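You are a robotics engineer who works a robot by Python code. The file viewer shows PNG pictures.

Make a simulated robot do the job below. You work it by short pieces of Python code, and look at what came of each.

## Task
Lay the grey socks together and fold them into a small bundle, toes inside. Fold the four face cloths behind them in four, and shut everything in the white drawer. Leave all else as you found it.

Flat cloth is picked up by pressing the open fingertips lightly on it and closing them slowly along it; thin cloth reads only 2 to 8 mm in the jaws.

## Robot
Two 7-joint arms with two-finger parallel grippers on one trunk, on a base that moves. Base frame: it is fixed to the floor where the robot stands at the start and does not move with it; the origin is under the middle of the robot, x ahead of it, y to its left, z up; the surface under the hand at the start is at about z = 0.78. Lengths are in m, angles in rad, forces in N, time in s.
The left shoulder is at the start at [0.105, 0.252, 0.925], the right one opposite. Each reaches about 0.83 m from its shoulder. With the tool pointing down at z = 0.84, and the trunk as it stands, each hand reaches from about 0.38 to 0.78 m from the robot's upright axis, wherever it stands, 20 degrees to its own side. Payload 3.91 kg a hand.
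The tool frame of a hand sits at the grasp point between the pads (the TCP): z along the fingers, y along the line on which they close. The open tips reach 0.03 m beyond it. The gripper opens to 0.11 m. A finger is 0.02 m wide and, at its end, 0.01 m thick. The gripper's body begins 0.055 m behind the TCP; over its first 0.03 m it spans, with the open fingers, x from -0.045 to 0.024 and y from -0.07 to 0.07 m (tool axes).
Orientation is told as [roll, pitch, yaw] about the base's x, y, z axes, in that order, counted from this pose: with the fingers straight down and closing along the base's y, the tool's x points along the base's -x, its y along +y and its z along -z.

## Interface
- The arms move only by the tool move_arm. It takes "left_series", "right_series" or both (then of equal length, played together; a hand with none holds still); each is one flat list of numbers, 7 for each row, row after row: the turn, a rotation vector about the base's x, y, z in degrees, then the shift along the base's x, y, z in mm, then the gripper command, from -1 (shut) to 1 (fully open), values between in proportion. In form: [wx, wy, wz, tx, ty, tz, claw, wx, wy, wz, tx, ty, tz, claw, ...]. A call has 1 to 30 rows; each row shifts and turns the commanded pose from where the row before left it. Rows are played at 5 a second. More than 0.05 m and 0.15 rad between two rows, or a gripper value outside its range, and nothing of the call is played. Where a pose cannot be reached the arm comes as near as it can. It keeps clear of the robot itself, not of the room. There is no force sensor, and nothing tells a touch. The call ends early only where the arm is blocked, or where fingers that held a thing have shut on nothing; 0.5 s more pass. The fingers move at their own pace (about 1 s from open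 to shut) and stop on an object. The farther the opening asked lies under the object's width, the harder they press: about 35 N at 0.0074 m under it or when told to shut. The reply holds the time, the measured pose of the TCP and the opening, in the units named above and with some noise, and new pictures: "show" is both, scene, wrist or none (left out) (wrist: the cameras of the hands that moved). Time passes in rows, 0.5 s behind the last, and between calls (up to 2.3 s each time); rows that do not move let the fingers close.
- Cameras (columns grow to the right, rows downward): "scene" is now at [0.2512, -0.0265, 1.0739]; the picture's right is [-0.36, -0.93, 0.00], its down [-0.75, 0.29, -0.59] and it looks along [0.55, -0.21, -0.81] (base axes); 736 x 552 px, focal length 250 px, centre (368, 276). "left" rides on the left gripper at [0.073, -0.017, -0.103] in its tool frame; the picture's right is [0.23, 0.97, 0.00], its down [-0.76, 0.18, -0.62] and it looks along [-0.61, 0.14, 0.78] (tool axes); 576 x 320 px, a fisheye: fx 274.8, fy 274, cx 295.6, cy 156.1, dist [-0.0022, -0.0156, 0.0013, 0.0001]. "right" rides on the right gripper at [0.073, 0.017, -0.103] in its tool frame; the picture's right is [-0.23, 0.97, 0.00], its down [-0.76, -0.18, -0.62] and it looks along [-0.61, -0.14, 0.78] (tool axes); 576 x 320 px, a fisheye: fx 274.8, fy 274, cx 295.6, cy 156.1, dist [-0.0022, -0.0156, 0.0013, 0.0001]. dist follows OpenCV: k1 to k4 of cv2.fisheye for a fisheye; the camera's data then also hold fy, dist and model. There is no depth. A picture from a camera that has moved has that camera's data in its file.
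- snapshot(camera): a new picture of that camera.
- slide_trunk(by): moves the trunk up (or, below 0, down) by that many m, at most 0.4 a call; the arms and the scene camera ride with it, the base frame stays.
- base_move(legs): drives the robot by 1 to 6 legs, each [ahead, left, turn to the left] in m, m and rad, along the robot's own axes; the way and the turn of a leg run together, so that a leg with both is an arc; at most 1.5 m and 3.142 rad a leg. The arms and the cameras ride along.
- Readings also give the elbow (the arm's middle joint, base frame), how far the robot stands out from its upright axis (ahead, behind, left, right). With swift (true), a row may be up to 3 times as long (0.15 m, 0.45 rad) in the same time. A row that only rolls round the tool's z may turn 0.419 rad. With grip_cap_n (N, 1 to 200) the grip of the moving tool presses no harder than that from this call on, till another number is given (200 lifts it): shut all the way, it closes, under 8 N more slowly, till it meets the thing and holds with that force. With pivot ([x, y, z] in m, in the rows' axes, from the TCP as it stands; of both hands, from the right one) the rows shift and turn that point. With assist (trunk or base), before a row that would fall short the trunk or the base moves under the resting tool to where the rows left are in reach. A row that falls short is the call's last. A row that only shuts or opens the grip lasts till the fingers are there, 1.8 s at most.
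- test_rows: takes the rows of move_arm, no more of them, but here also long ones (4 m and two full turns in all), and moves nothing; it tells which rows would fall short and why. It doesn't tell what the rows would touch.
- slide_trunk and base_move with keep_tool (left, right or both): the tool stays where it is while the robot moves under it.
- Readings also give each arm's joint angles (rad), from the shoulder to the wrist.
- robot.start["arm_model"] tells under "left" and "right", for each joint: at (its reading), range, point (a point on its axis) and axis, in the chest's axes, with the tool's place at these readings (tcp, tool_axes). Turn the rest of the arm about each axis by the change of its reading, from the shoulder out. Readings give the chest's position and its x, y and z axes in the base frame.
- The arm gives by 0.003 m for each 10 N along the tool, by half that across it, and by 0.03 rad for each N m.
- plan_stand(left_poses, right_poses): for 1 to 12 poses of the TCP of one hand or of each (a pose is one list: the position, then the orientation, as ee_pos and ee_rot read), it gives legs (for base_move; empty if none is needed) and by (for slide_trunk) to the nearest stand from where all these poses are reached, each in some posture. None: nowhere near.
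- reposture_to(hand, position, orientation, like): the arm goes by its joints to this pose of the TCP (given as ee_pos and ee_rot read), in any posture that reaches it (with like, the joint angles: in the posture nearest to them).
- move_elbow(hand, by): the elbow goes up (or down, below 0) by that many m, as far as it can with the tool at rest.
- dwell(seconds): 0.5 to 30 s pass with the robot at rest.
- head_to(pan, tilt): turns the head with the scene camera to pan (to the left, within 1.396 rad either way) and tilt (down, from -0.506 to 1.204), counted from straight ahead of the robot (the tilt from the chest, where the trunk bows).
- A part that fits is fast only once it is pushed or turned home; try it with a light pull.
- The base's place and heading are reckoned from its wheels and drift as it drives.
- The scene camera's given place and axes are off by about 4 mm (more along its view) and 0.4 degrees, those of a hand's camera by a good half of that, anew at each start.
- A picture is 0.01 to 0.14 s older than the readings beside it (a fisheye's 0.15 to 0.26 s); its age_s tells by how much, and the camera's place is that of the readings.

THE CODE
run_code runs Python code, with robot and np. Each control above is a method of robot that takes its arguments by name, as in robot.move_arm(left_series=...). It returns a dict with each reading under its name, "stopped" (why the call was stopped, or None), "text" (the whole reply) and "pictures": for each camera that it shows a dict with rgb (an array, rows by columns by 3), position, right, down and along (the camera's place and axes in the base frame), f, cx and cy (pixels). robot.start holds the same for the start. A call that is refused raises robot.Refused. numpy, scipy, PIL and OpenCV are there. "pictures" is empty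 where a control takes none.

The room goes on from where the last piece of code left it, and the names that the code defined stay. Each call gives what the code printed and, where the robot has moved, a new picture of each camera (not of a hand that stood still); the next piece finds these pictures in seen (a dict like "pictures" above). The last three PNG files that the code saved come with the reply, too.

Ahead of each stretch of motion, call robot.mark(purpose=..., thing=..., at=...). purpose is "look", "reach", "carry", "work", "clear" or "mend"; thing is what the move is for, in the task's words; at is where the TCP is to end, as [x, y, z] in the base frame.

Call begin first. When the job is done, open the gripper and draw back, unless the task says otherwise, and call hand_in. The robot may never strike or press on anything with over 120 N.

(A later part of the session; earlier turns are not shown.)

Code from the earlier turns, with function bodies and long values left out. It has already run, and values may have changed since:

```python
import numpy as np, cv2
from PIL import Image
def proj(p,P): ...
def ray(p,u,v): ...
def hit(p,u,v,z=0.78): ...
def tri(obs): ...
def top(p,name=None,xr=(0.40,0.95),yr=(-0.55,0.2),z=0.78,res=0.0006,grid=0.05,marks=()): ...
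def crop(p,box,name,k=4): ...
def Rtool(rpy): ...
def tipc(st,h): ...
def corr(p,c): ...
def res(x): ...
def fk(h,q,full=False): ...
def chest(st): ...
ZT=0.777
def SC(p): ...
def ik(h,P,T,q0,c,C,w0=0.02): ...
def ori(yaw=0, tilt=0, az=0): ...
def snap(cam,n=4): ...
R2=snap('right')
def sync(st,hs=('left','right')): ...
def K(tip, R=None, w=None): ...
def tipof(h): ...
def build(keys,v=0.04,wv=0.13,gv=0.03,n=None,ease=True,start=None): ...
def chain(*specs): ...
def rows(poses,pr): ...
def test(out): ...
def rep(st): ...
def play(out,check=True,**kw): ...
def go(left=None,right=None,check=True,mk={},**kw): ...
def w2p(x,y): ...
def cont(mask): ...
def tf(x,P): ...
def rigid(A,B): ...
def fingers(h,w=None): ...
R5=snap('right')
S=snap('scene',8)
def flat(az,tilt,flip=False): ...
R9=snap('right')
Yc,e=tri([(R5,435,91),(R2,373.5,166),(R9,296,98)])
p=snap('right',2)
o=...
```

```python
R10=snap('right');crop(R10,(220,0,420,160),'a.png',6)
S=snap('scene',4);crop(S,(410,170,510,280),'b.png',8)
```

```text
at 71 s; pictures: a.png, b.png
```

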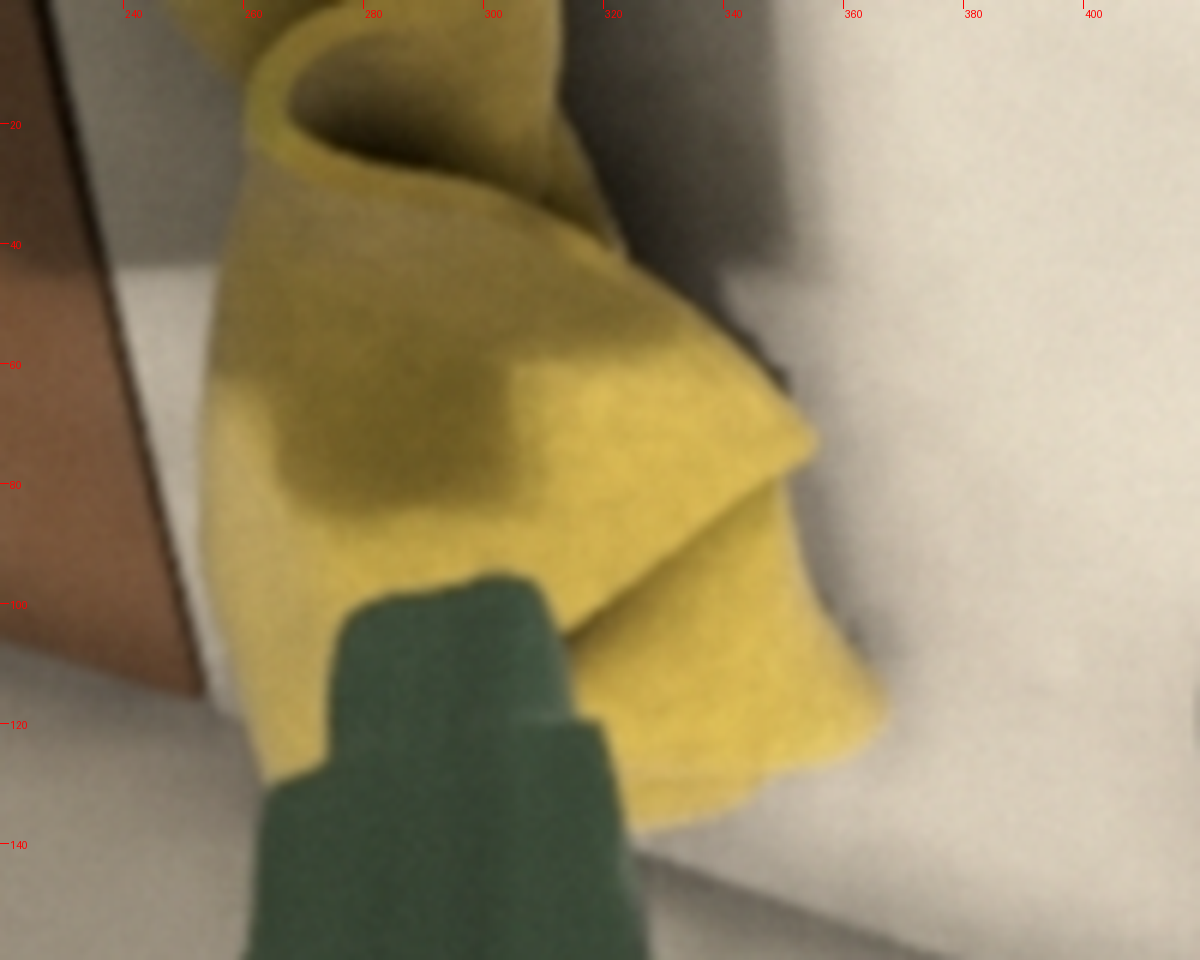

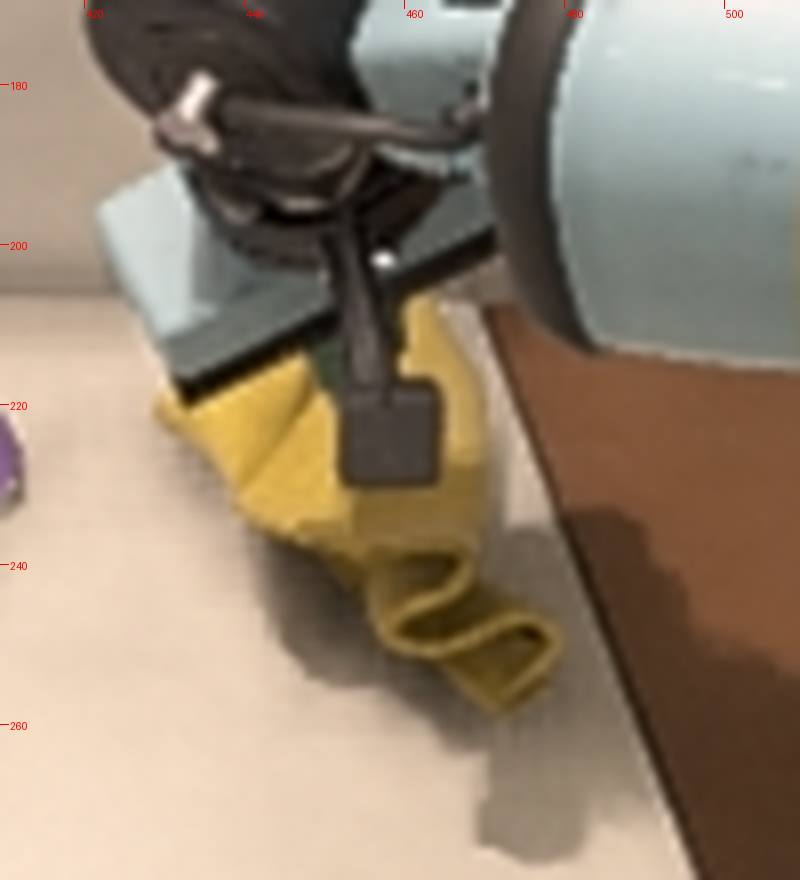

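```python
print(tri([(R10,356,72),(S,438.7,233)]),hit(R10,356,72,0.799),hit(S,438.7,233,0.799))
def cen(E,az,t,w):
    a=np.array([np.cos(np.radians(az)),np.sin(np.radians(az))]);t=np.radians(t)
    return np.array(E)+w/2*np.r_[a*np.cos(t),np.sin(t)]
C1=hit(R10,356,72,0.799)[:2];dg=np.array([0.07,-1.0]);az=-62
Rg=flat(az,50,True)
robot.mark(purpose="mend",thing="yellow face cloth, top corner: deeper bite",at=[0.94,-0.375,0.83])
a=np.array([np.cos(np.radians(az)),np.sin(np.radians(az))])
E1=C1+0.025*dg
st=go(right=[K(cen([*(E1-0.045*a),0.805],az,50,0.06),Rg,0.06),K(cen([*(E1-0.035*a),0.789],az,50,0.06))],v=0.03)
st=go(right=[K(cen([*E1,0.789],az,50,0.06))],v=0.012)
p=snap('right',2);crop(p,(170,20,420,200),'a.png',5)
```

```text
(array([ 0.98267832, -0.37529801,  0.76114984]), [array([-0. , -0.1]), array([-0., -0.])]) [ 0.94962108 -0.36799426  0.799     ] [ 0.94305972 -0.35879427  0.799     ]
test 6 rows: every row is in reach
left tip [0.6996 0.0195 0.9011] err mm [-0.4 -0.6  1.1] rot err [ 0.2 -0.   0. ] w 0.0464 q [ 2.36  0.66 -2.    1.98 -1.43  1.27 -0.91] elb [0.58 0.29 1.21]
right tip [ 0.9444 -0.3788  0.8127] err mm [0.6 0.3 0.8] rot err [ 0.1  0.2 -0.2] w 0.0595 q [ 1.9   0.03 -2.05  0.73 -2.16  1.42 -2.71] elb [ 0.62 -0.38  1.07]
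clock 72.4 chest [0.2846, -0.1354, 1.1431] stopped None
test 4 rows: every row is in reach
left tip [0.6995 0.0197 0.901 ] err mm [-0.5 -0.4  1. ] rot err [0.2 0.  0. ] w 0.0464 q [ 2.36  0.66 -2.    1.98 -1.43  1.27 -0.91] elb [0.58 0.29 1.21]
right tip [ 0.9603 -0.4096  0.8128] err mm [-0.   0.4  0.9] rot err [ 0.1  0.3 -0.1] w 0.0598 q [ 1.89  0.04 -2.05  0.64 -2.15  1.35 -2.79] elb [ 0.62 -0.38  1.07]
clock 73.8 chest [0.2845, -0.1352, 1.1431] stopped None
at 74 s; pictures: scene, right, a.png
```

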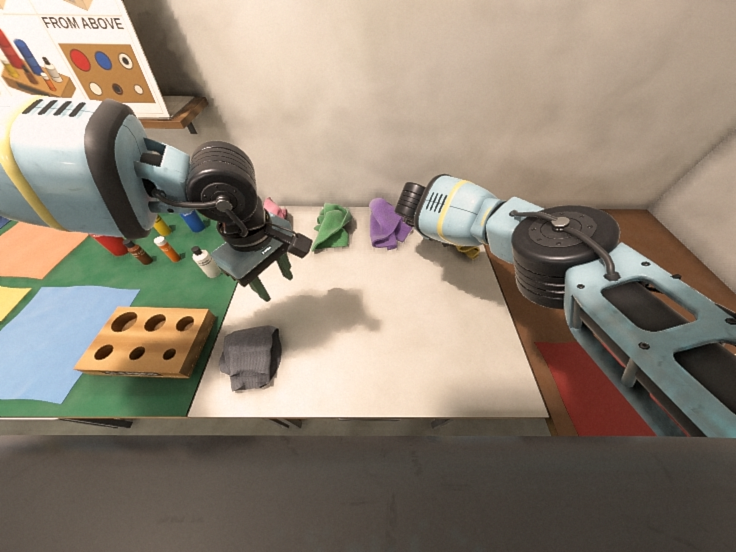

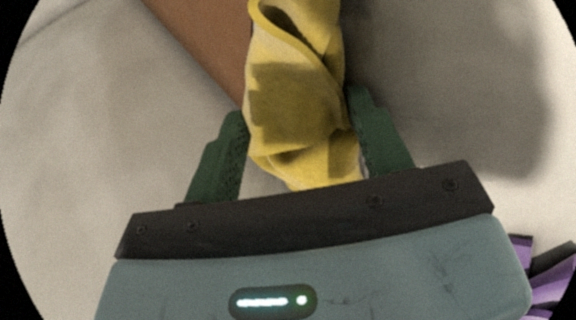

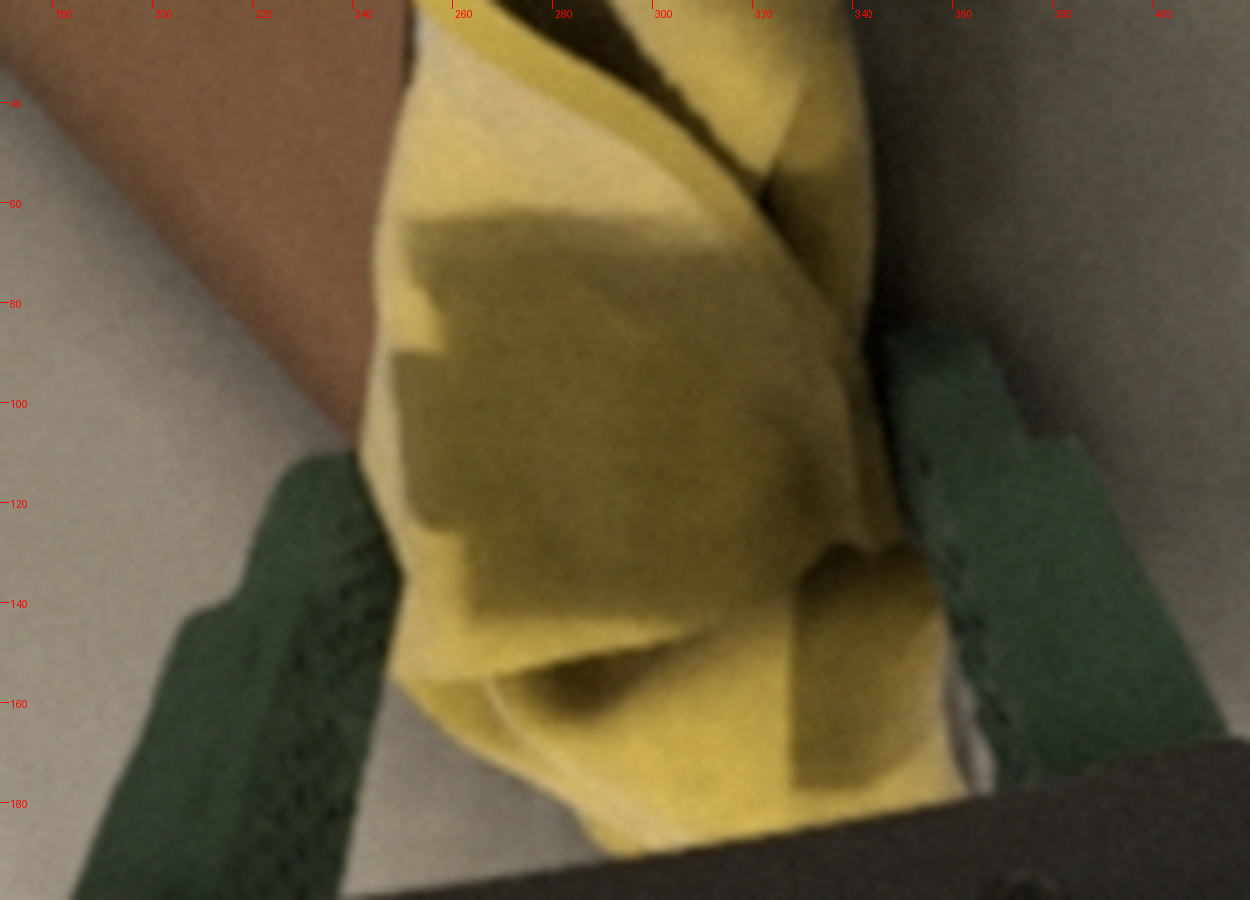

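```python
E2=C1+0.036*dg
st=go(right=[K(cen([*(C1+0.031*dg),0.803],az,50,0.035),None,0.035),K([*E2,0.815],None,0.0)],gv=0.012,ease=False,check=False)
p=snap('right',2);crop(p,(170,20,420,200),'a.png',5)
```

```text
left tip [0.6998 0.0195 0.901 ] err mm [-0.2 -0.6  1. ] rot err [0.2 0.  0. ] w 0.0464 q [ 2.36  0.66 -2.    1.98 -1.43  1.27 -0.91] elb [0.58 0.29 1.21]
right tip [ 0.9525 -0.4046  0.8145] err mm [ 0.3 -0.6 -0.5] rot err [ 0.1 -0.2  0. ] w 0.0026 q [ 1.91  0.07 -2.06  0.74 -2.16  1.38 -2.73] elb [ 0.62 -0.39  1.08]
clock 75.0 chest [0.2849, -0.1355, 1.1431] stopped None
at 75 s; pictures: scene, right, a.png
```

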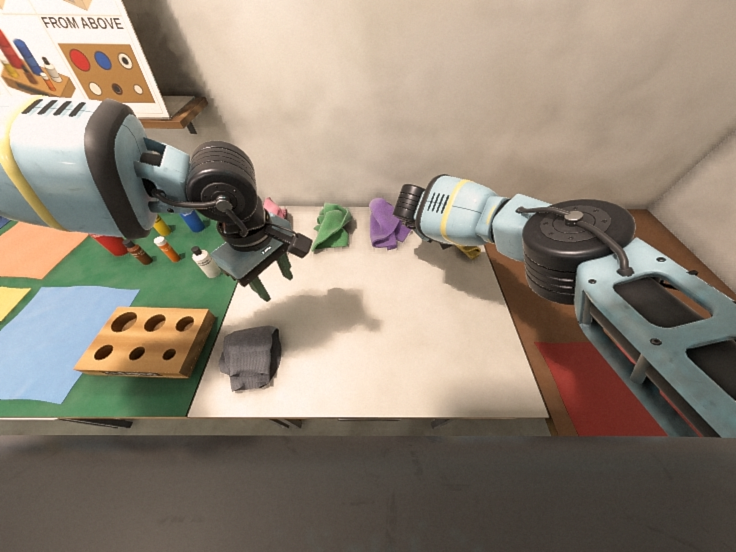

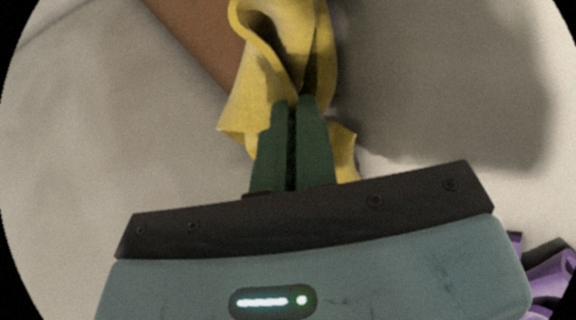

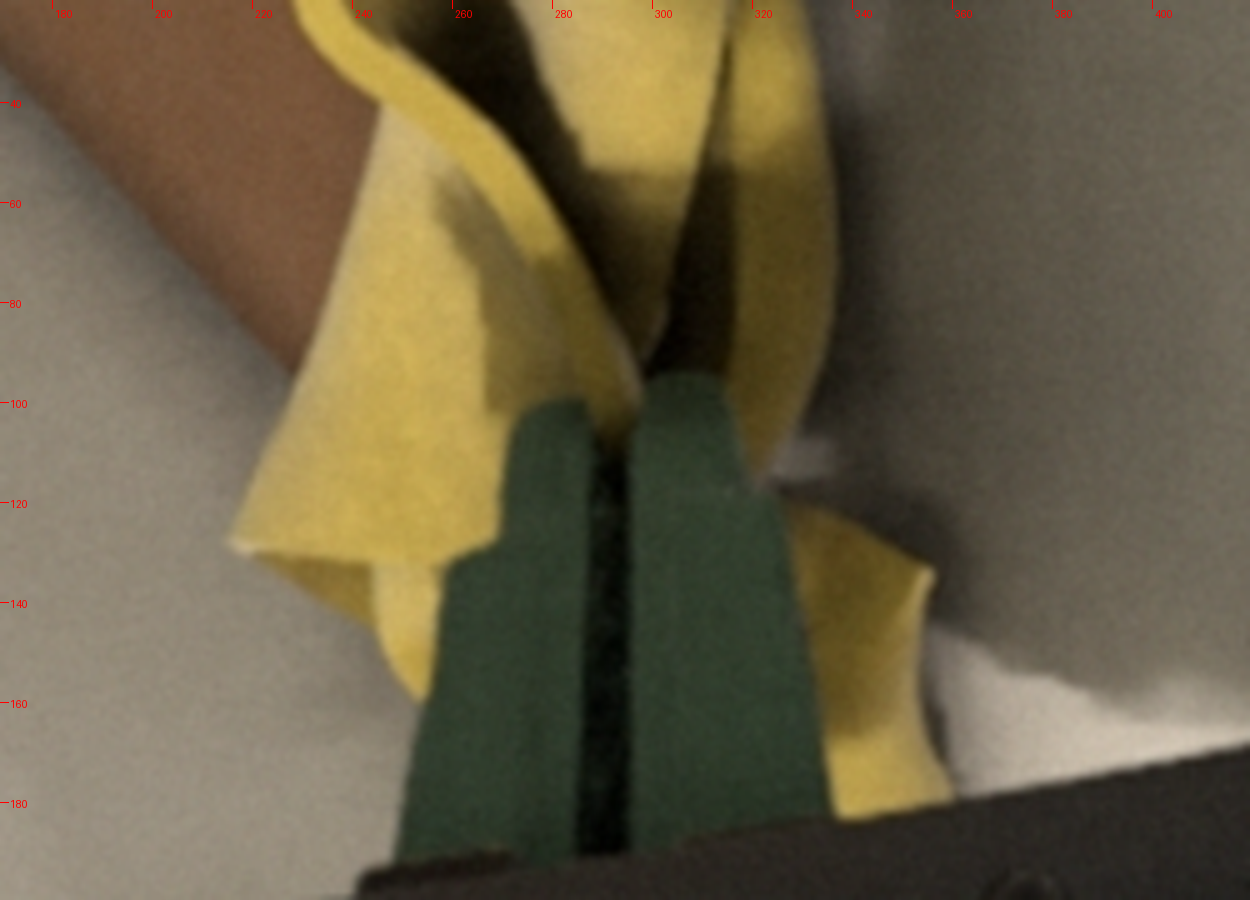

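```python
robot.mark(purpose="carry",thing="yellow face cloth: lift to hang it out",at=[0.74,-0.27,1.15])
o=build(dict(right=[K([0.94,-0.402,0.86],ori(22,42,-58)),K([0.87,-0.38,0.98],ori(-20,28,-15)),K([0.80,-0.32,1.08],ori(-65,37,5)),K([0.76,-0.26,1.13],ori(-90,45,0))]),v=[0.018,0.028,0.03,0.03])
st=play(o)
S=snap('scene',4);crop(S,(300,90,560,380),'a.png',4)
```

```text
test 22 rows: every row is in reach
left tip [0.6997 0.0193 0.9008] err mm [-0.3 -0.8  0.8] rot err [0.2 0.  0. ] w 0.0464 q [ 2.35  0.66 -2.    1.98 -1.43  1.27 -0.91] elb [0.58 0.29 1.21]
right tip [ 0.7604 -0.2599  1.1302] err mm [0.4 0.1 0.2] rot err [-0.2 -0.   0.1] w 0.0026 q [ 2.3   0.6  -1.35  2.11 -1.99  1.7  -0.15] elb [ 0.57 -0.56  1.22]
clock 80.0 chest [0.2845, -0.1357, 1.144] stopped None
at 82 s; pictures: scene, right, a.png
```

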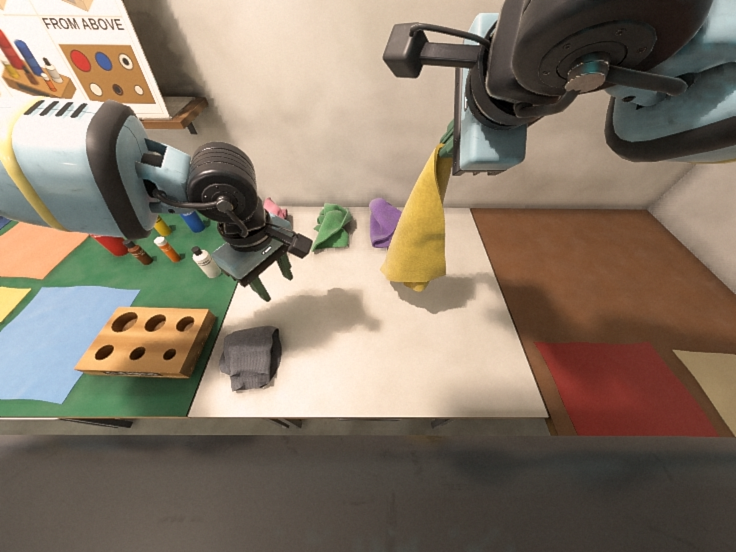

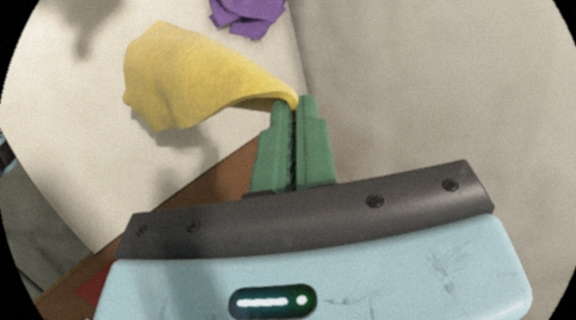

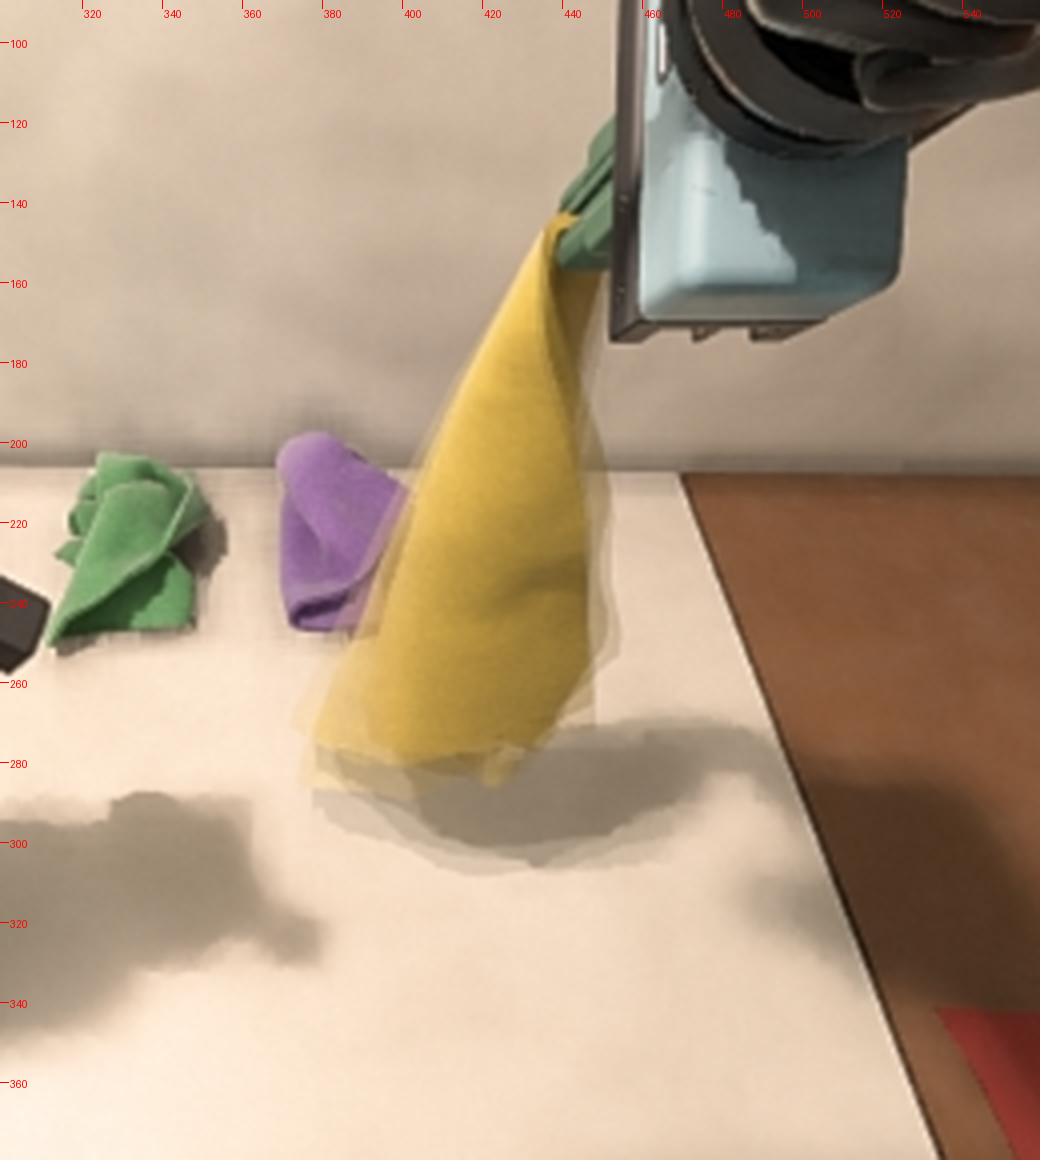

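```python
S=snap('scene',1);crop(S,(350,130,490,310),'a.png',6)
R=snap('right',1);crop(R,(100,0,330,160),'b.png',6)
S_=snap('scene',1);print(np.abs(S_['rgb'].astype(int)-S['rgb'])[130:310,350:490].max(2).__gt__(40).sum())
L=snap('left',1);Image.fromarray(L['rgb']).save('c.png')
```

```text
891
at 86 s; pictures: a.png, b.png, c.png
```

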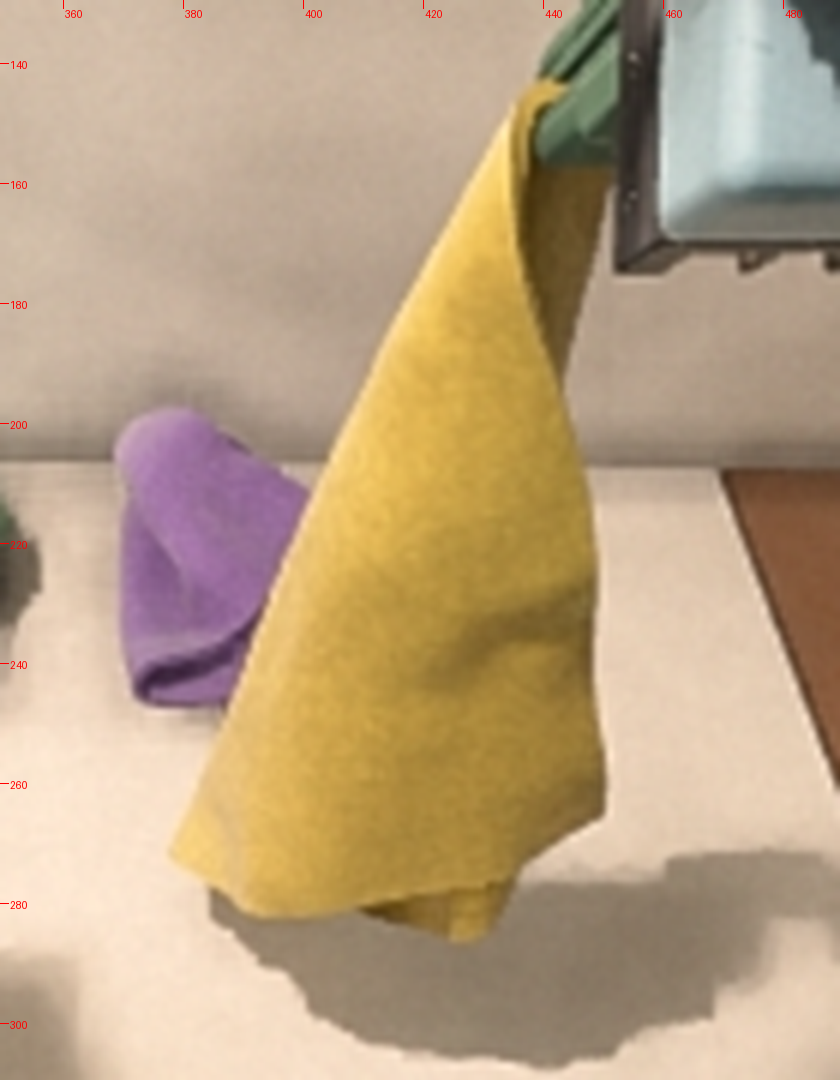

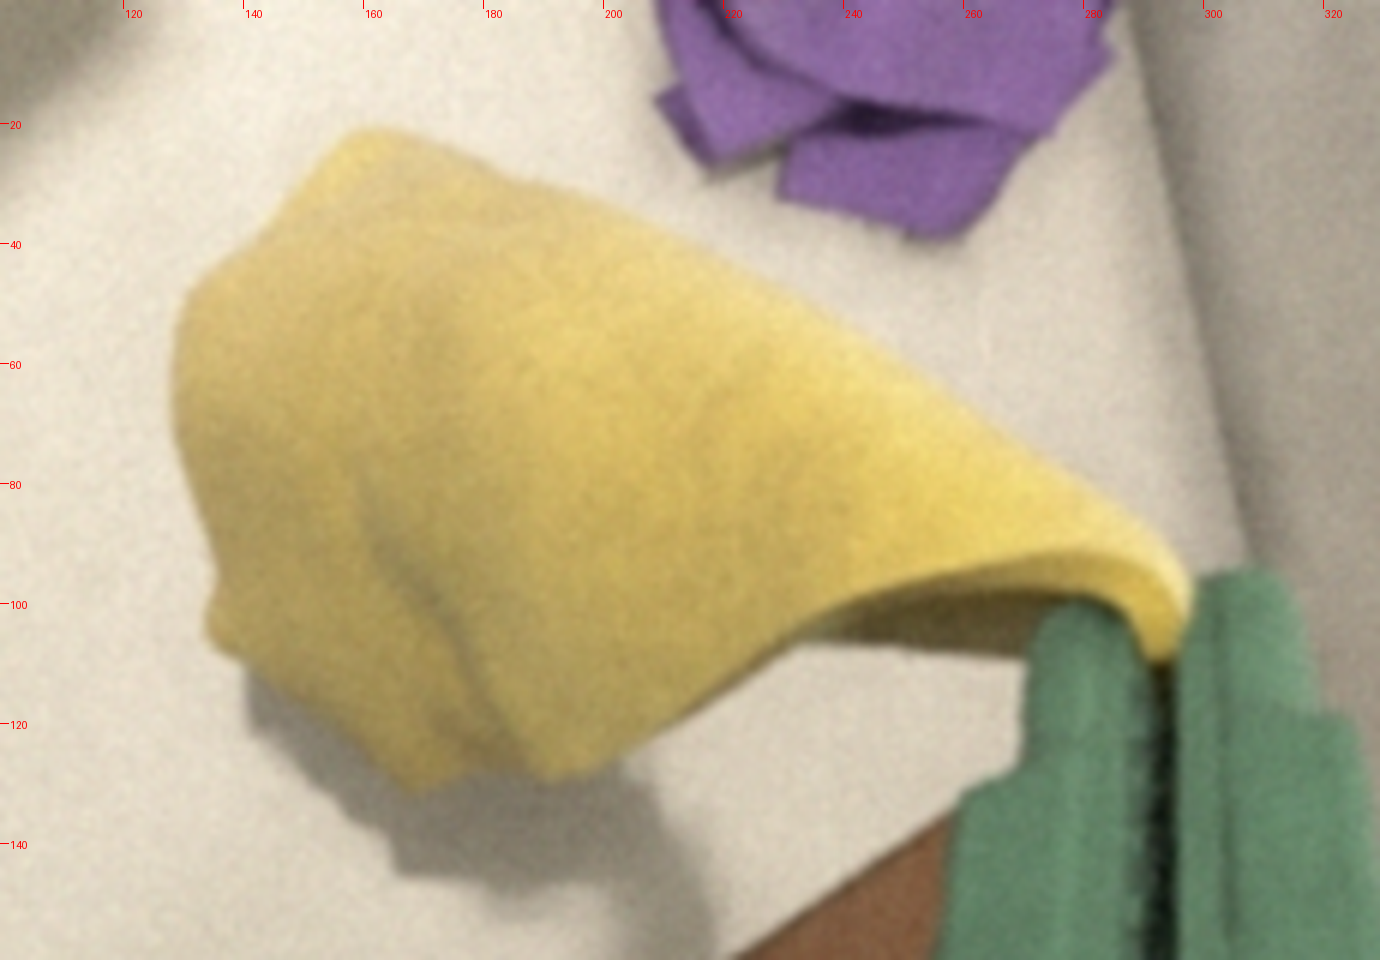

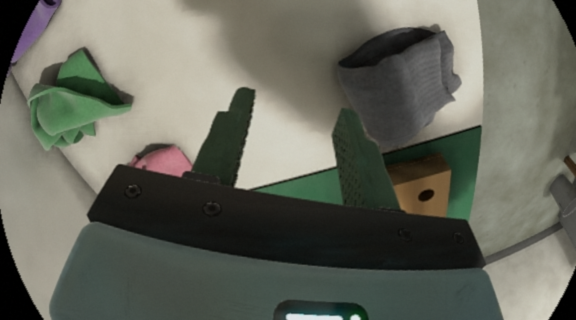

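```python
print('C2',tri([(S,450,265),(R,168,131)]))
print('left lobe',tri([(S,378,272),(R,160,21)]))
ims=[];imr=[]
for i in range(5):
    a=snap('scene',1);b=snap('right',1);ims.append(a['rgb'][130:320,350:490]);imr.append(b['rgb'][0:160,100:320])
Image.fromarray(np.hstack(ims)).resize((140*5*2+350,475),Image.LANCZOS).save('a.png')
Image.fromarray(np.hstack(imr)).resize((1760,256),Image.LANCZOS).save('b.png')
```

```text
C2 (array([ 0.72993807, -0.31327145,  0.92002659]), [array([ 1.1, -0.2]), array([-0.8, -1.4])])
left lobe (array([ 0.81638147, -0.18794457,  0.78837336]), [array([2.4, 0.2]), array([-0.8, -3.5])])
at 90 s; pictures: a.png, b.png
```

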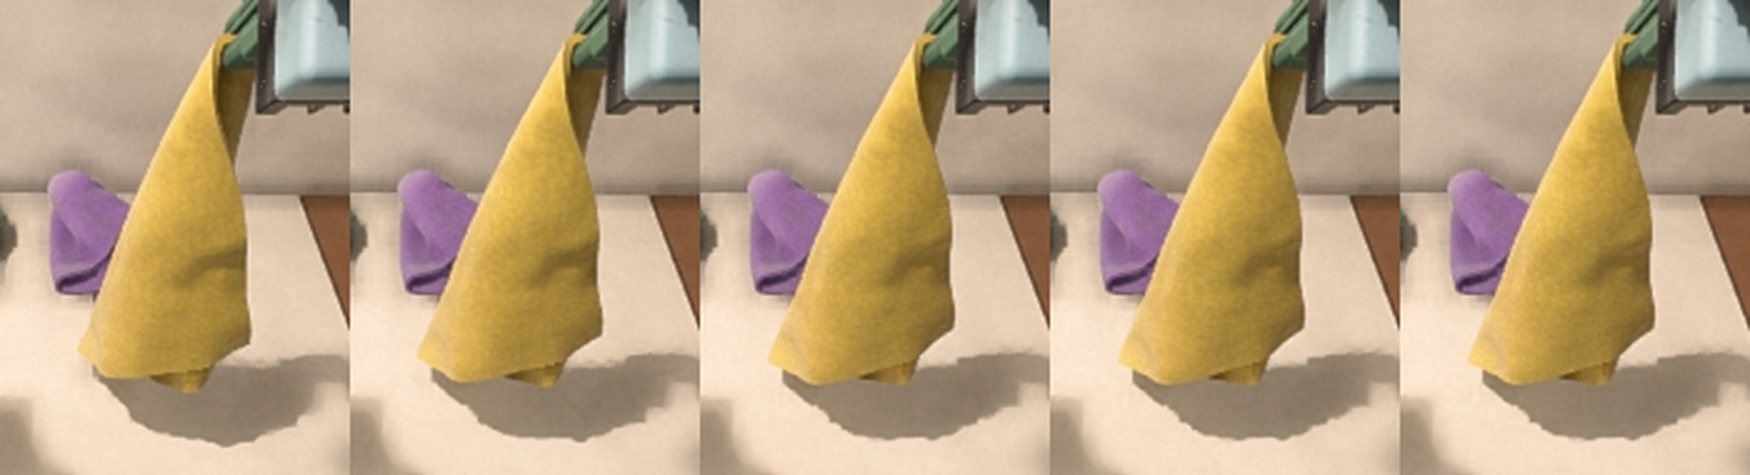

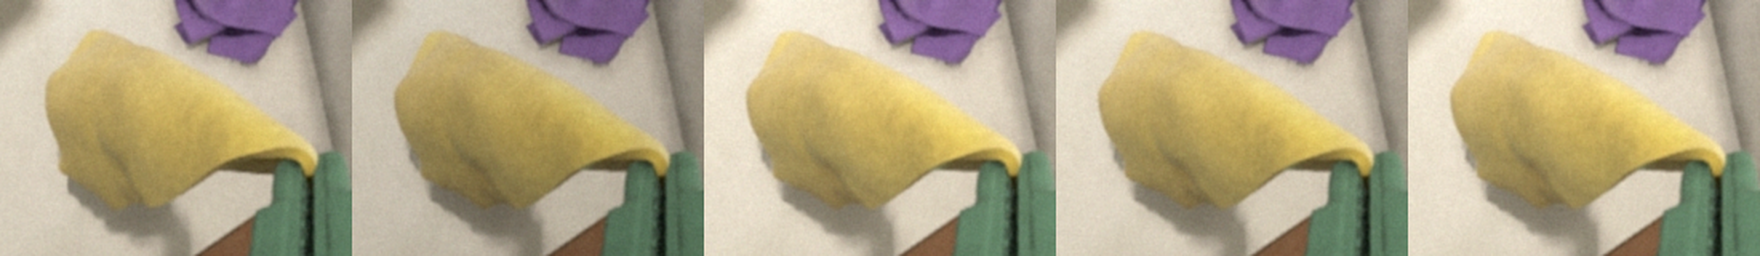

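```python
robot.mark(purpose="work",thing="yellow face cloth: trail it onto the table to get its second corner",at=[0.805,-0.375,0.885])
kr=[K([0.76,-0.17,1.135],ori(-135,42,5)),K([0.755,-0.135,1.115],ori(-160,36,5)),K([0.765,-0.19,1.04],ori(-165,26,0)),K([0.785,-0.29,0.94],ori(-165,14,0)),K([0.805,-0.375,0.855],ori(-165,0,0))]
kl=[K([0.69,0.06,0.905],ori(70)),K([0.68,0.075,0.905],ori(80)),K([0.68,0.07,0.905],ori(85)),K([0.67,0.04,0.90],ori(90)),K([0.66,-0.02,0.89],ori(95))]
st=go(left=kl,right=kr,v=0.028)
S=snap('scene',2);crop(S,(280,200,520,400),'a.png',5);top(S,'t.png',xr=(0.5,0.95),yr=(-0.5,0.1),z=ZT+0.006,res=0.0006)
```

```text
test 24 rows: every row is in reach
left tip [ 0.6598 -0.0204  0.8907] err mm [-0.3 -0.4  0.7] rot err [ 0.1 -0.1 -0.1] w 0.0464 q [ 2.36  0.56 -2.01  2.08 -1.46  1.21 -0.02] elb [0.6  0.26 1.22]
right tip [ 0.8053 -0.3748  0.8545] err mm [ 0.4  0.2 -0.5] rot err [0.1 0.1 0.1] w 0.0026 q [ 1.85  0.65 -1.46  1.48 -1.72  1.55  0.53] elb [ 0.57 -0.57  1.08]
clock 95.4 chest [0.2847, -0.1353, 1.1435] stopped None
at 95 s; pictures: scene, right, left, a.png, t.png
```

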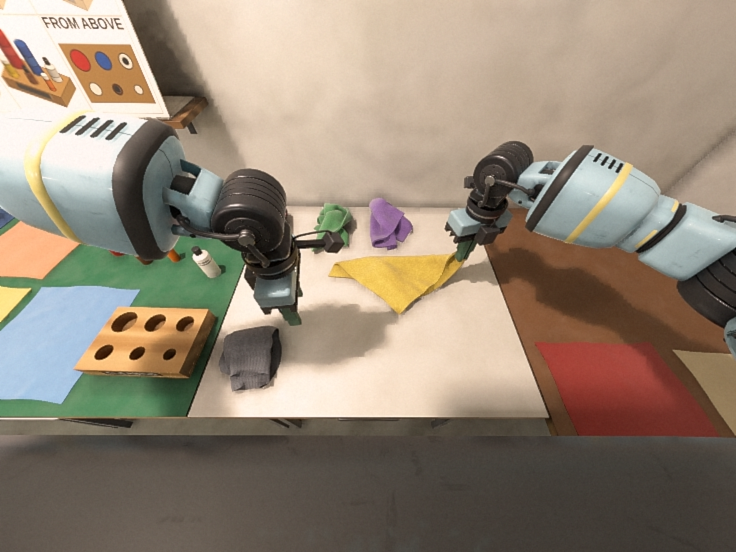

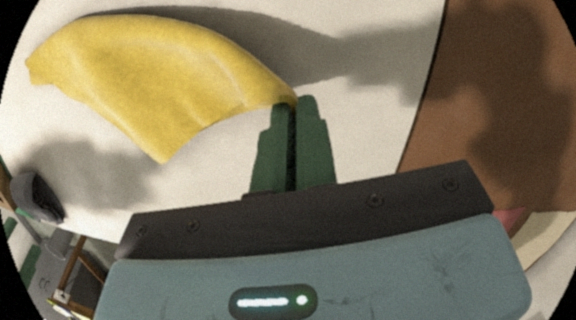

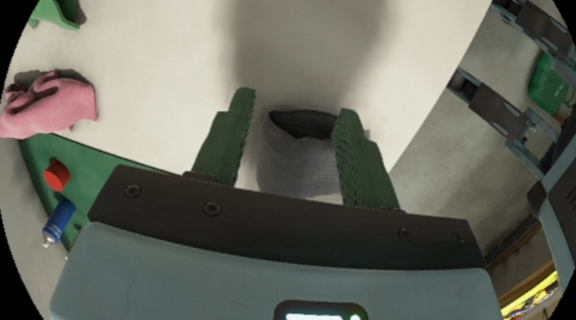

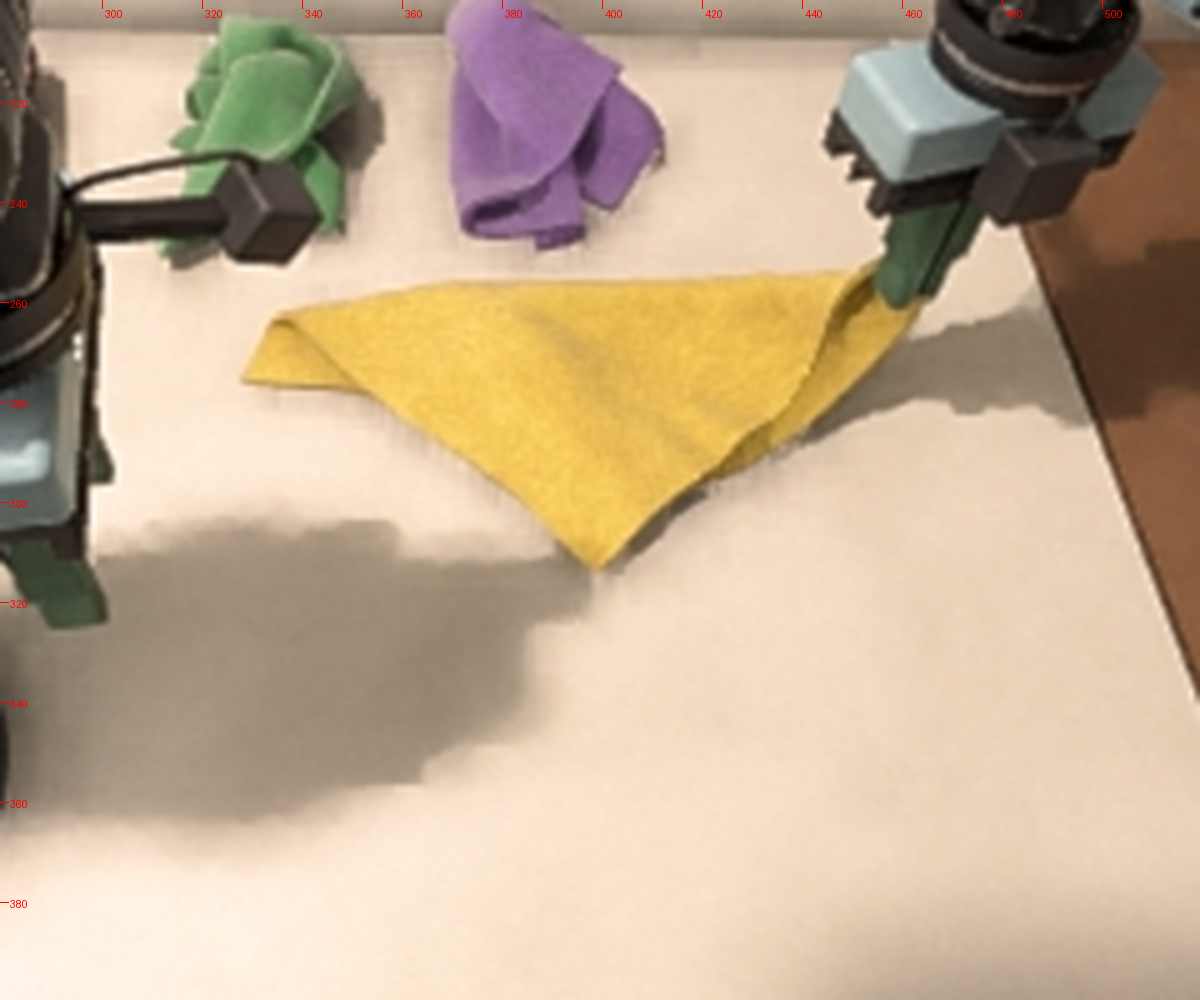

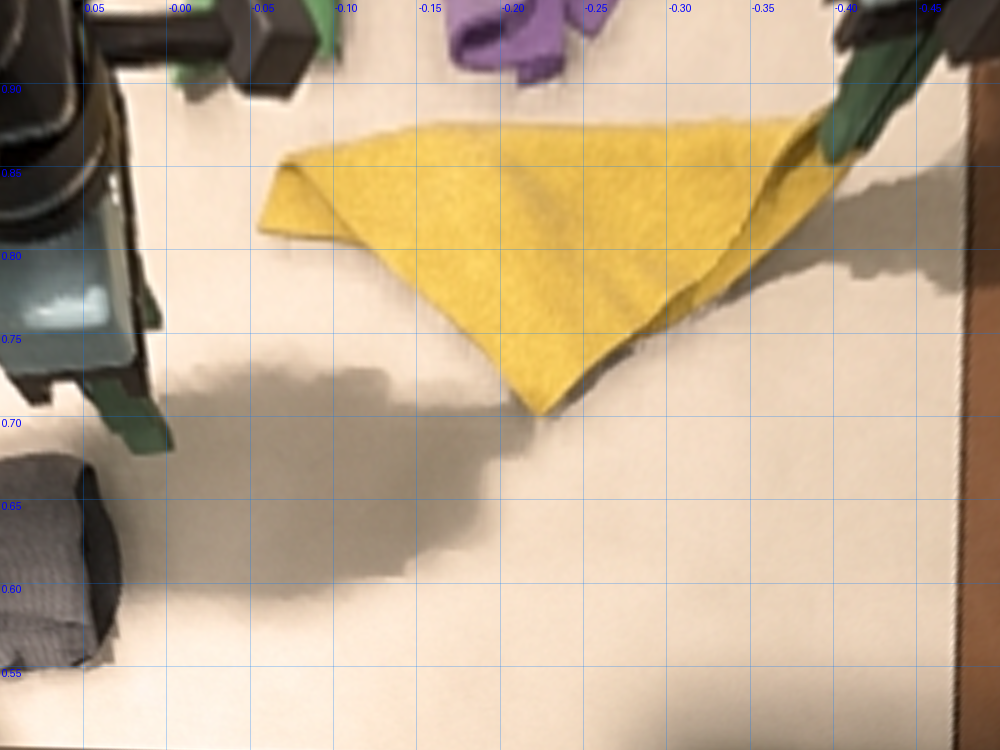

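```python
robot.mark(purpose="reach",thing="yellow face cloth, second corner",at=[0.716,-0.224,0.81])
st=go(left=[K([0.70,-0.17,0.85],ori(91,2,0),0.044),K([0.714,-0.222,0.812],ori(89,4,0),0.044)])
L=snap('left',3);crop(L,(150,0,450,200),'a.png',4)
top(L,'b.png',xr=(0.66,0.82),yr=(-0.31,-0.13),z=ZT+0.005,res=0.00025,grid=0.01,marks=fingers('left'))
```

```text
test 7 rows: every row is in reach
left tip [ 0.7135 -0.223   0.8124] err mm [-0.4 -1.1  0.4] rot err [0.1 0.2 0.3] w 0.0435 q [ 2.11 -0.07 -1.98  1.41 -1.5   1.18 -0.09] elb [0.64 0.06 1.14]
right tip [ 0.8054 -0.3747  0.8548] err mm [ 0.4  0.2 -0.2] rot err [0.1 0.  0.1] w 0.0026 q [ 1.86  0.65 -1.46  1.48 -1.72  1.55  0.53] elb [ 0.57 -0.57  1.08]
clock 97.4 chest [0.2847, -0.1353, 1.1431] stopped None
at 97 s; pictures: scene, left, a.png, b.png
```

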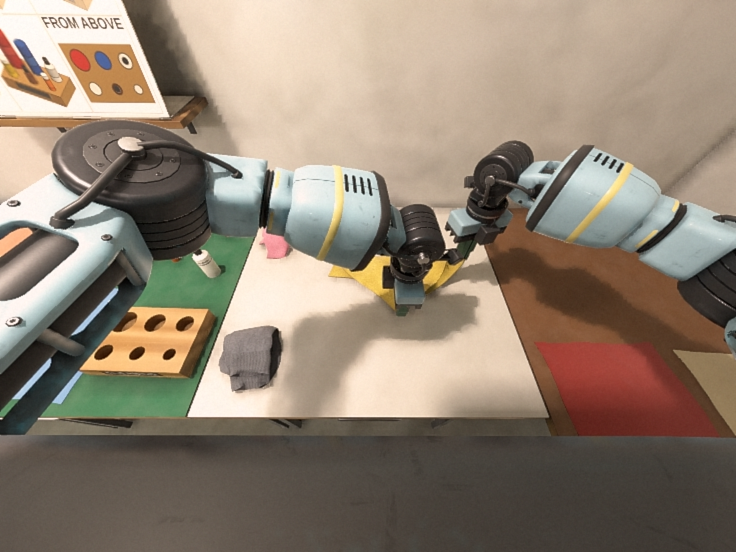

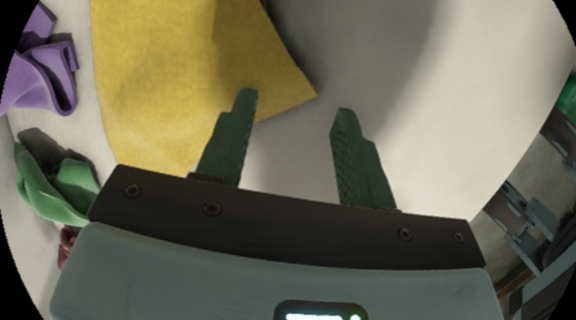

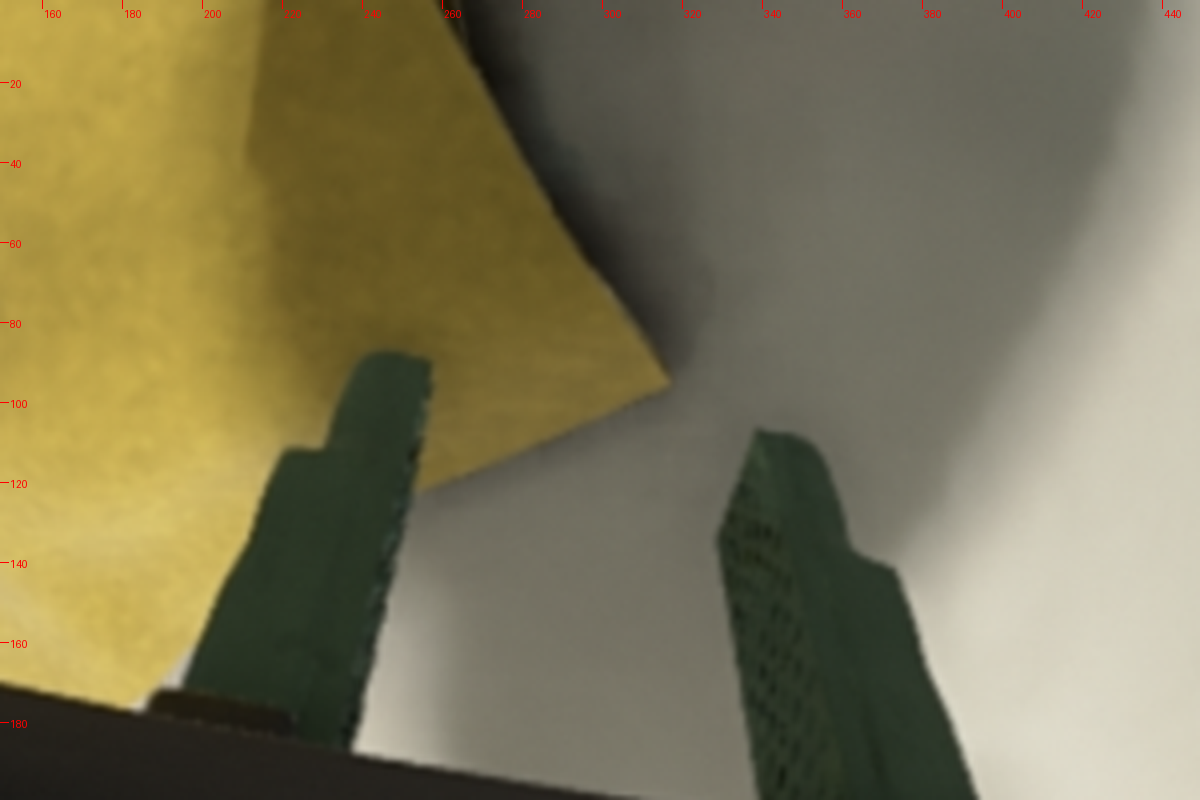

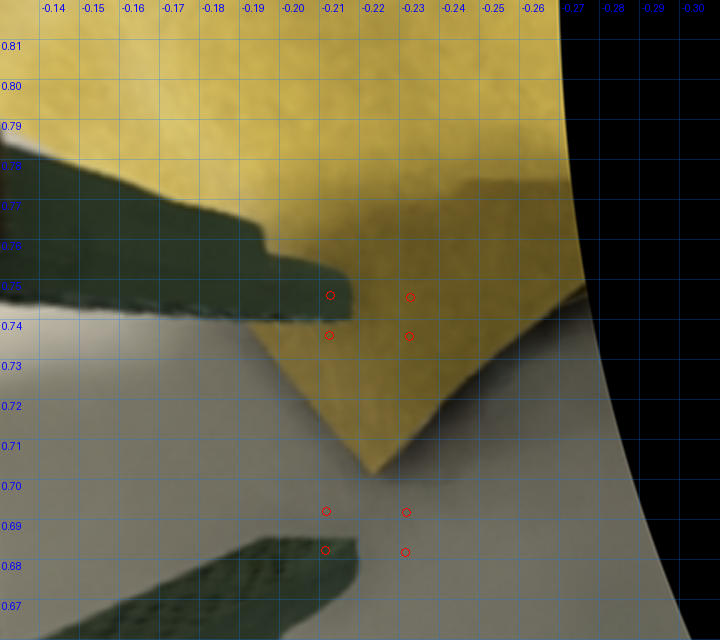

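```python
st=go(left=[K([0.7175,-0.2245,0.778])],v=0.01,check=False)
L=snap('left',2);crop(L,(150,0,450,200),'a.png',4)
```

```text
left tip [ 0.7176 -0.2252  0.7831] err mm [-0.  -0.7  5.1] rot err [-0.1 -0.2  0.4] w 0.0435 q [ 2.05 -0.09 -2.    1.35 -1.54  1.14 -0.1 ] elb [0.64 0.05 1.12]
right tip [ 0.8044 -0.3745  0.8554] err mm [-0.6  0.4  0.4] rot err [ 0.1 -0.1  0.1] w 0.0026 q [ 1.85  0.65 -1.46  1.48 -1.72  1.55  0.53] elb [ 0.57 -0.57  1.08]
clock 98.6 chest [0.2835, -0.1352, 1.1433] stopped None
at 99 s; pictures: scene, left, a.png
```

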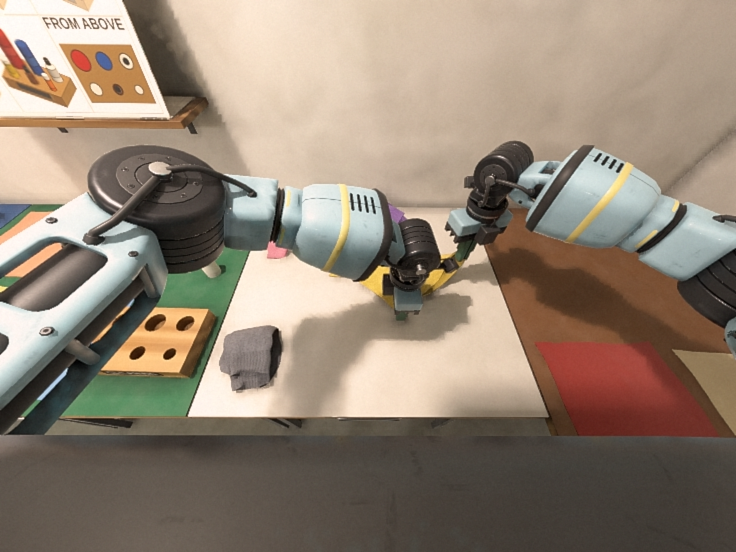

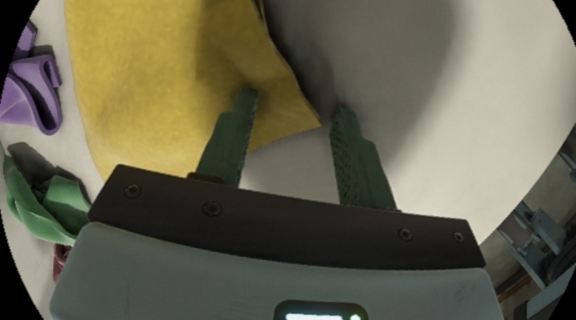

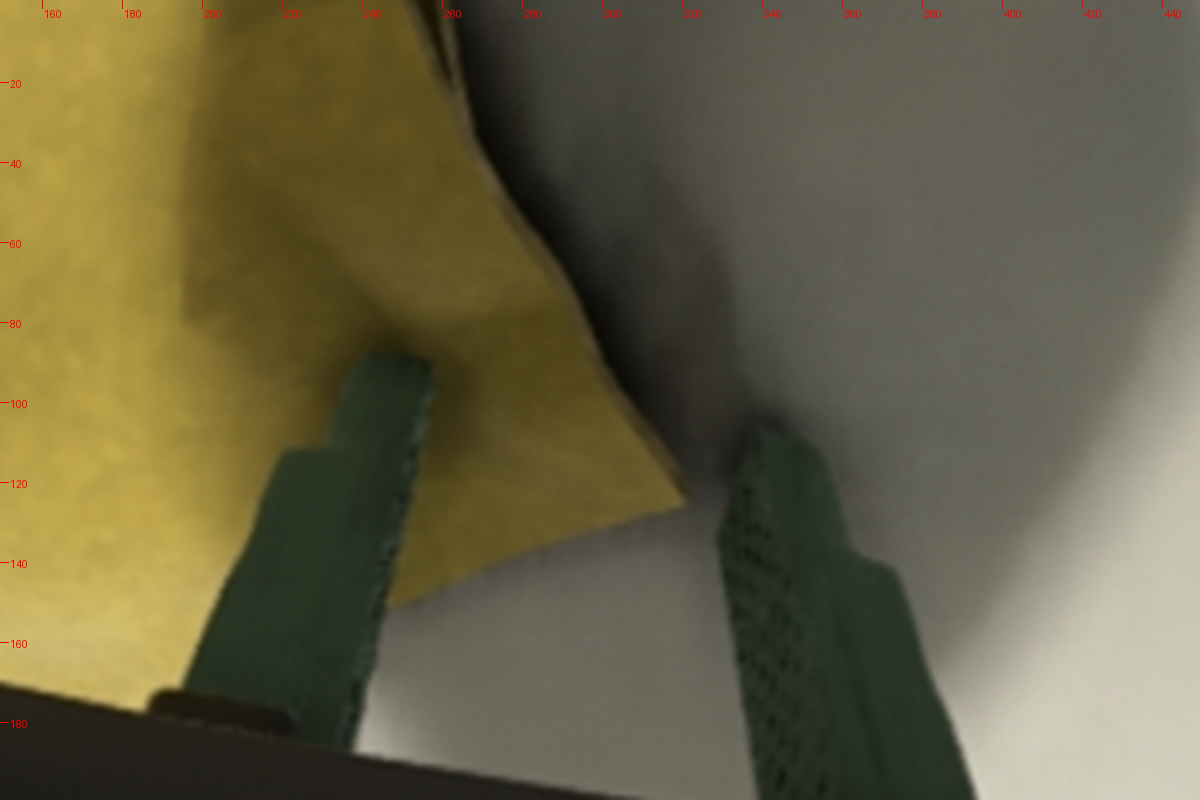

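```python
robot.mark(purpose="work",thing="yellow face cloth, second corner",at=[0.70,-0.2245,0.81])
o=chain((dict(left=[K([0.7165,-0.2245,0.7825],None,0.042)]),dict(n=1)),
        (dict(left=[K([0.708,-0.2245,0.7812],None,0.022),K([0.700,-0.2245,0.7795],None,0.0)]),dict(n=6,ease=False)))
st=play(o,check=False)
L=snap('left',2);crop(L,(150,0,450,200),'a.png',4)
```

```text
left tip [ 0.7026 -0.2257  0.785 ] err mm [ 2.4 -1.1  5.5] rot err [-0.2 -0.4  0.4] w 0.0038 q [ 2.09 -0.09 -2.02  1.43 -1.54  1.12 -0.04] elb [0.64 0.05 1.13]
right tip [ 0.8047 -0.3744  0.8549] err mm [-0.3  0.5 -0.1] rot err [0.2 0.  0.1] w 0.0026 q [ 1.86  0.65 -1.46  1.48 -1.72  1.56  0.53] elb [ 0.57 -0.57  1.08]
clock 100.5 chest [0.2847, -0.1354, 1.1417] stopped None
at 100 s; pictures: scene, left, a.png
```

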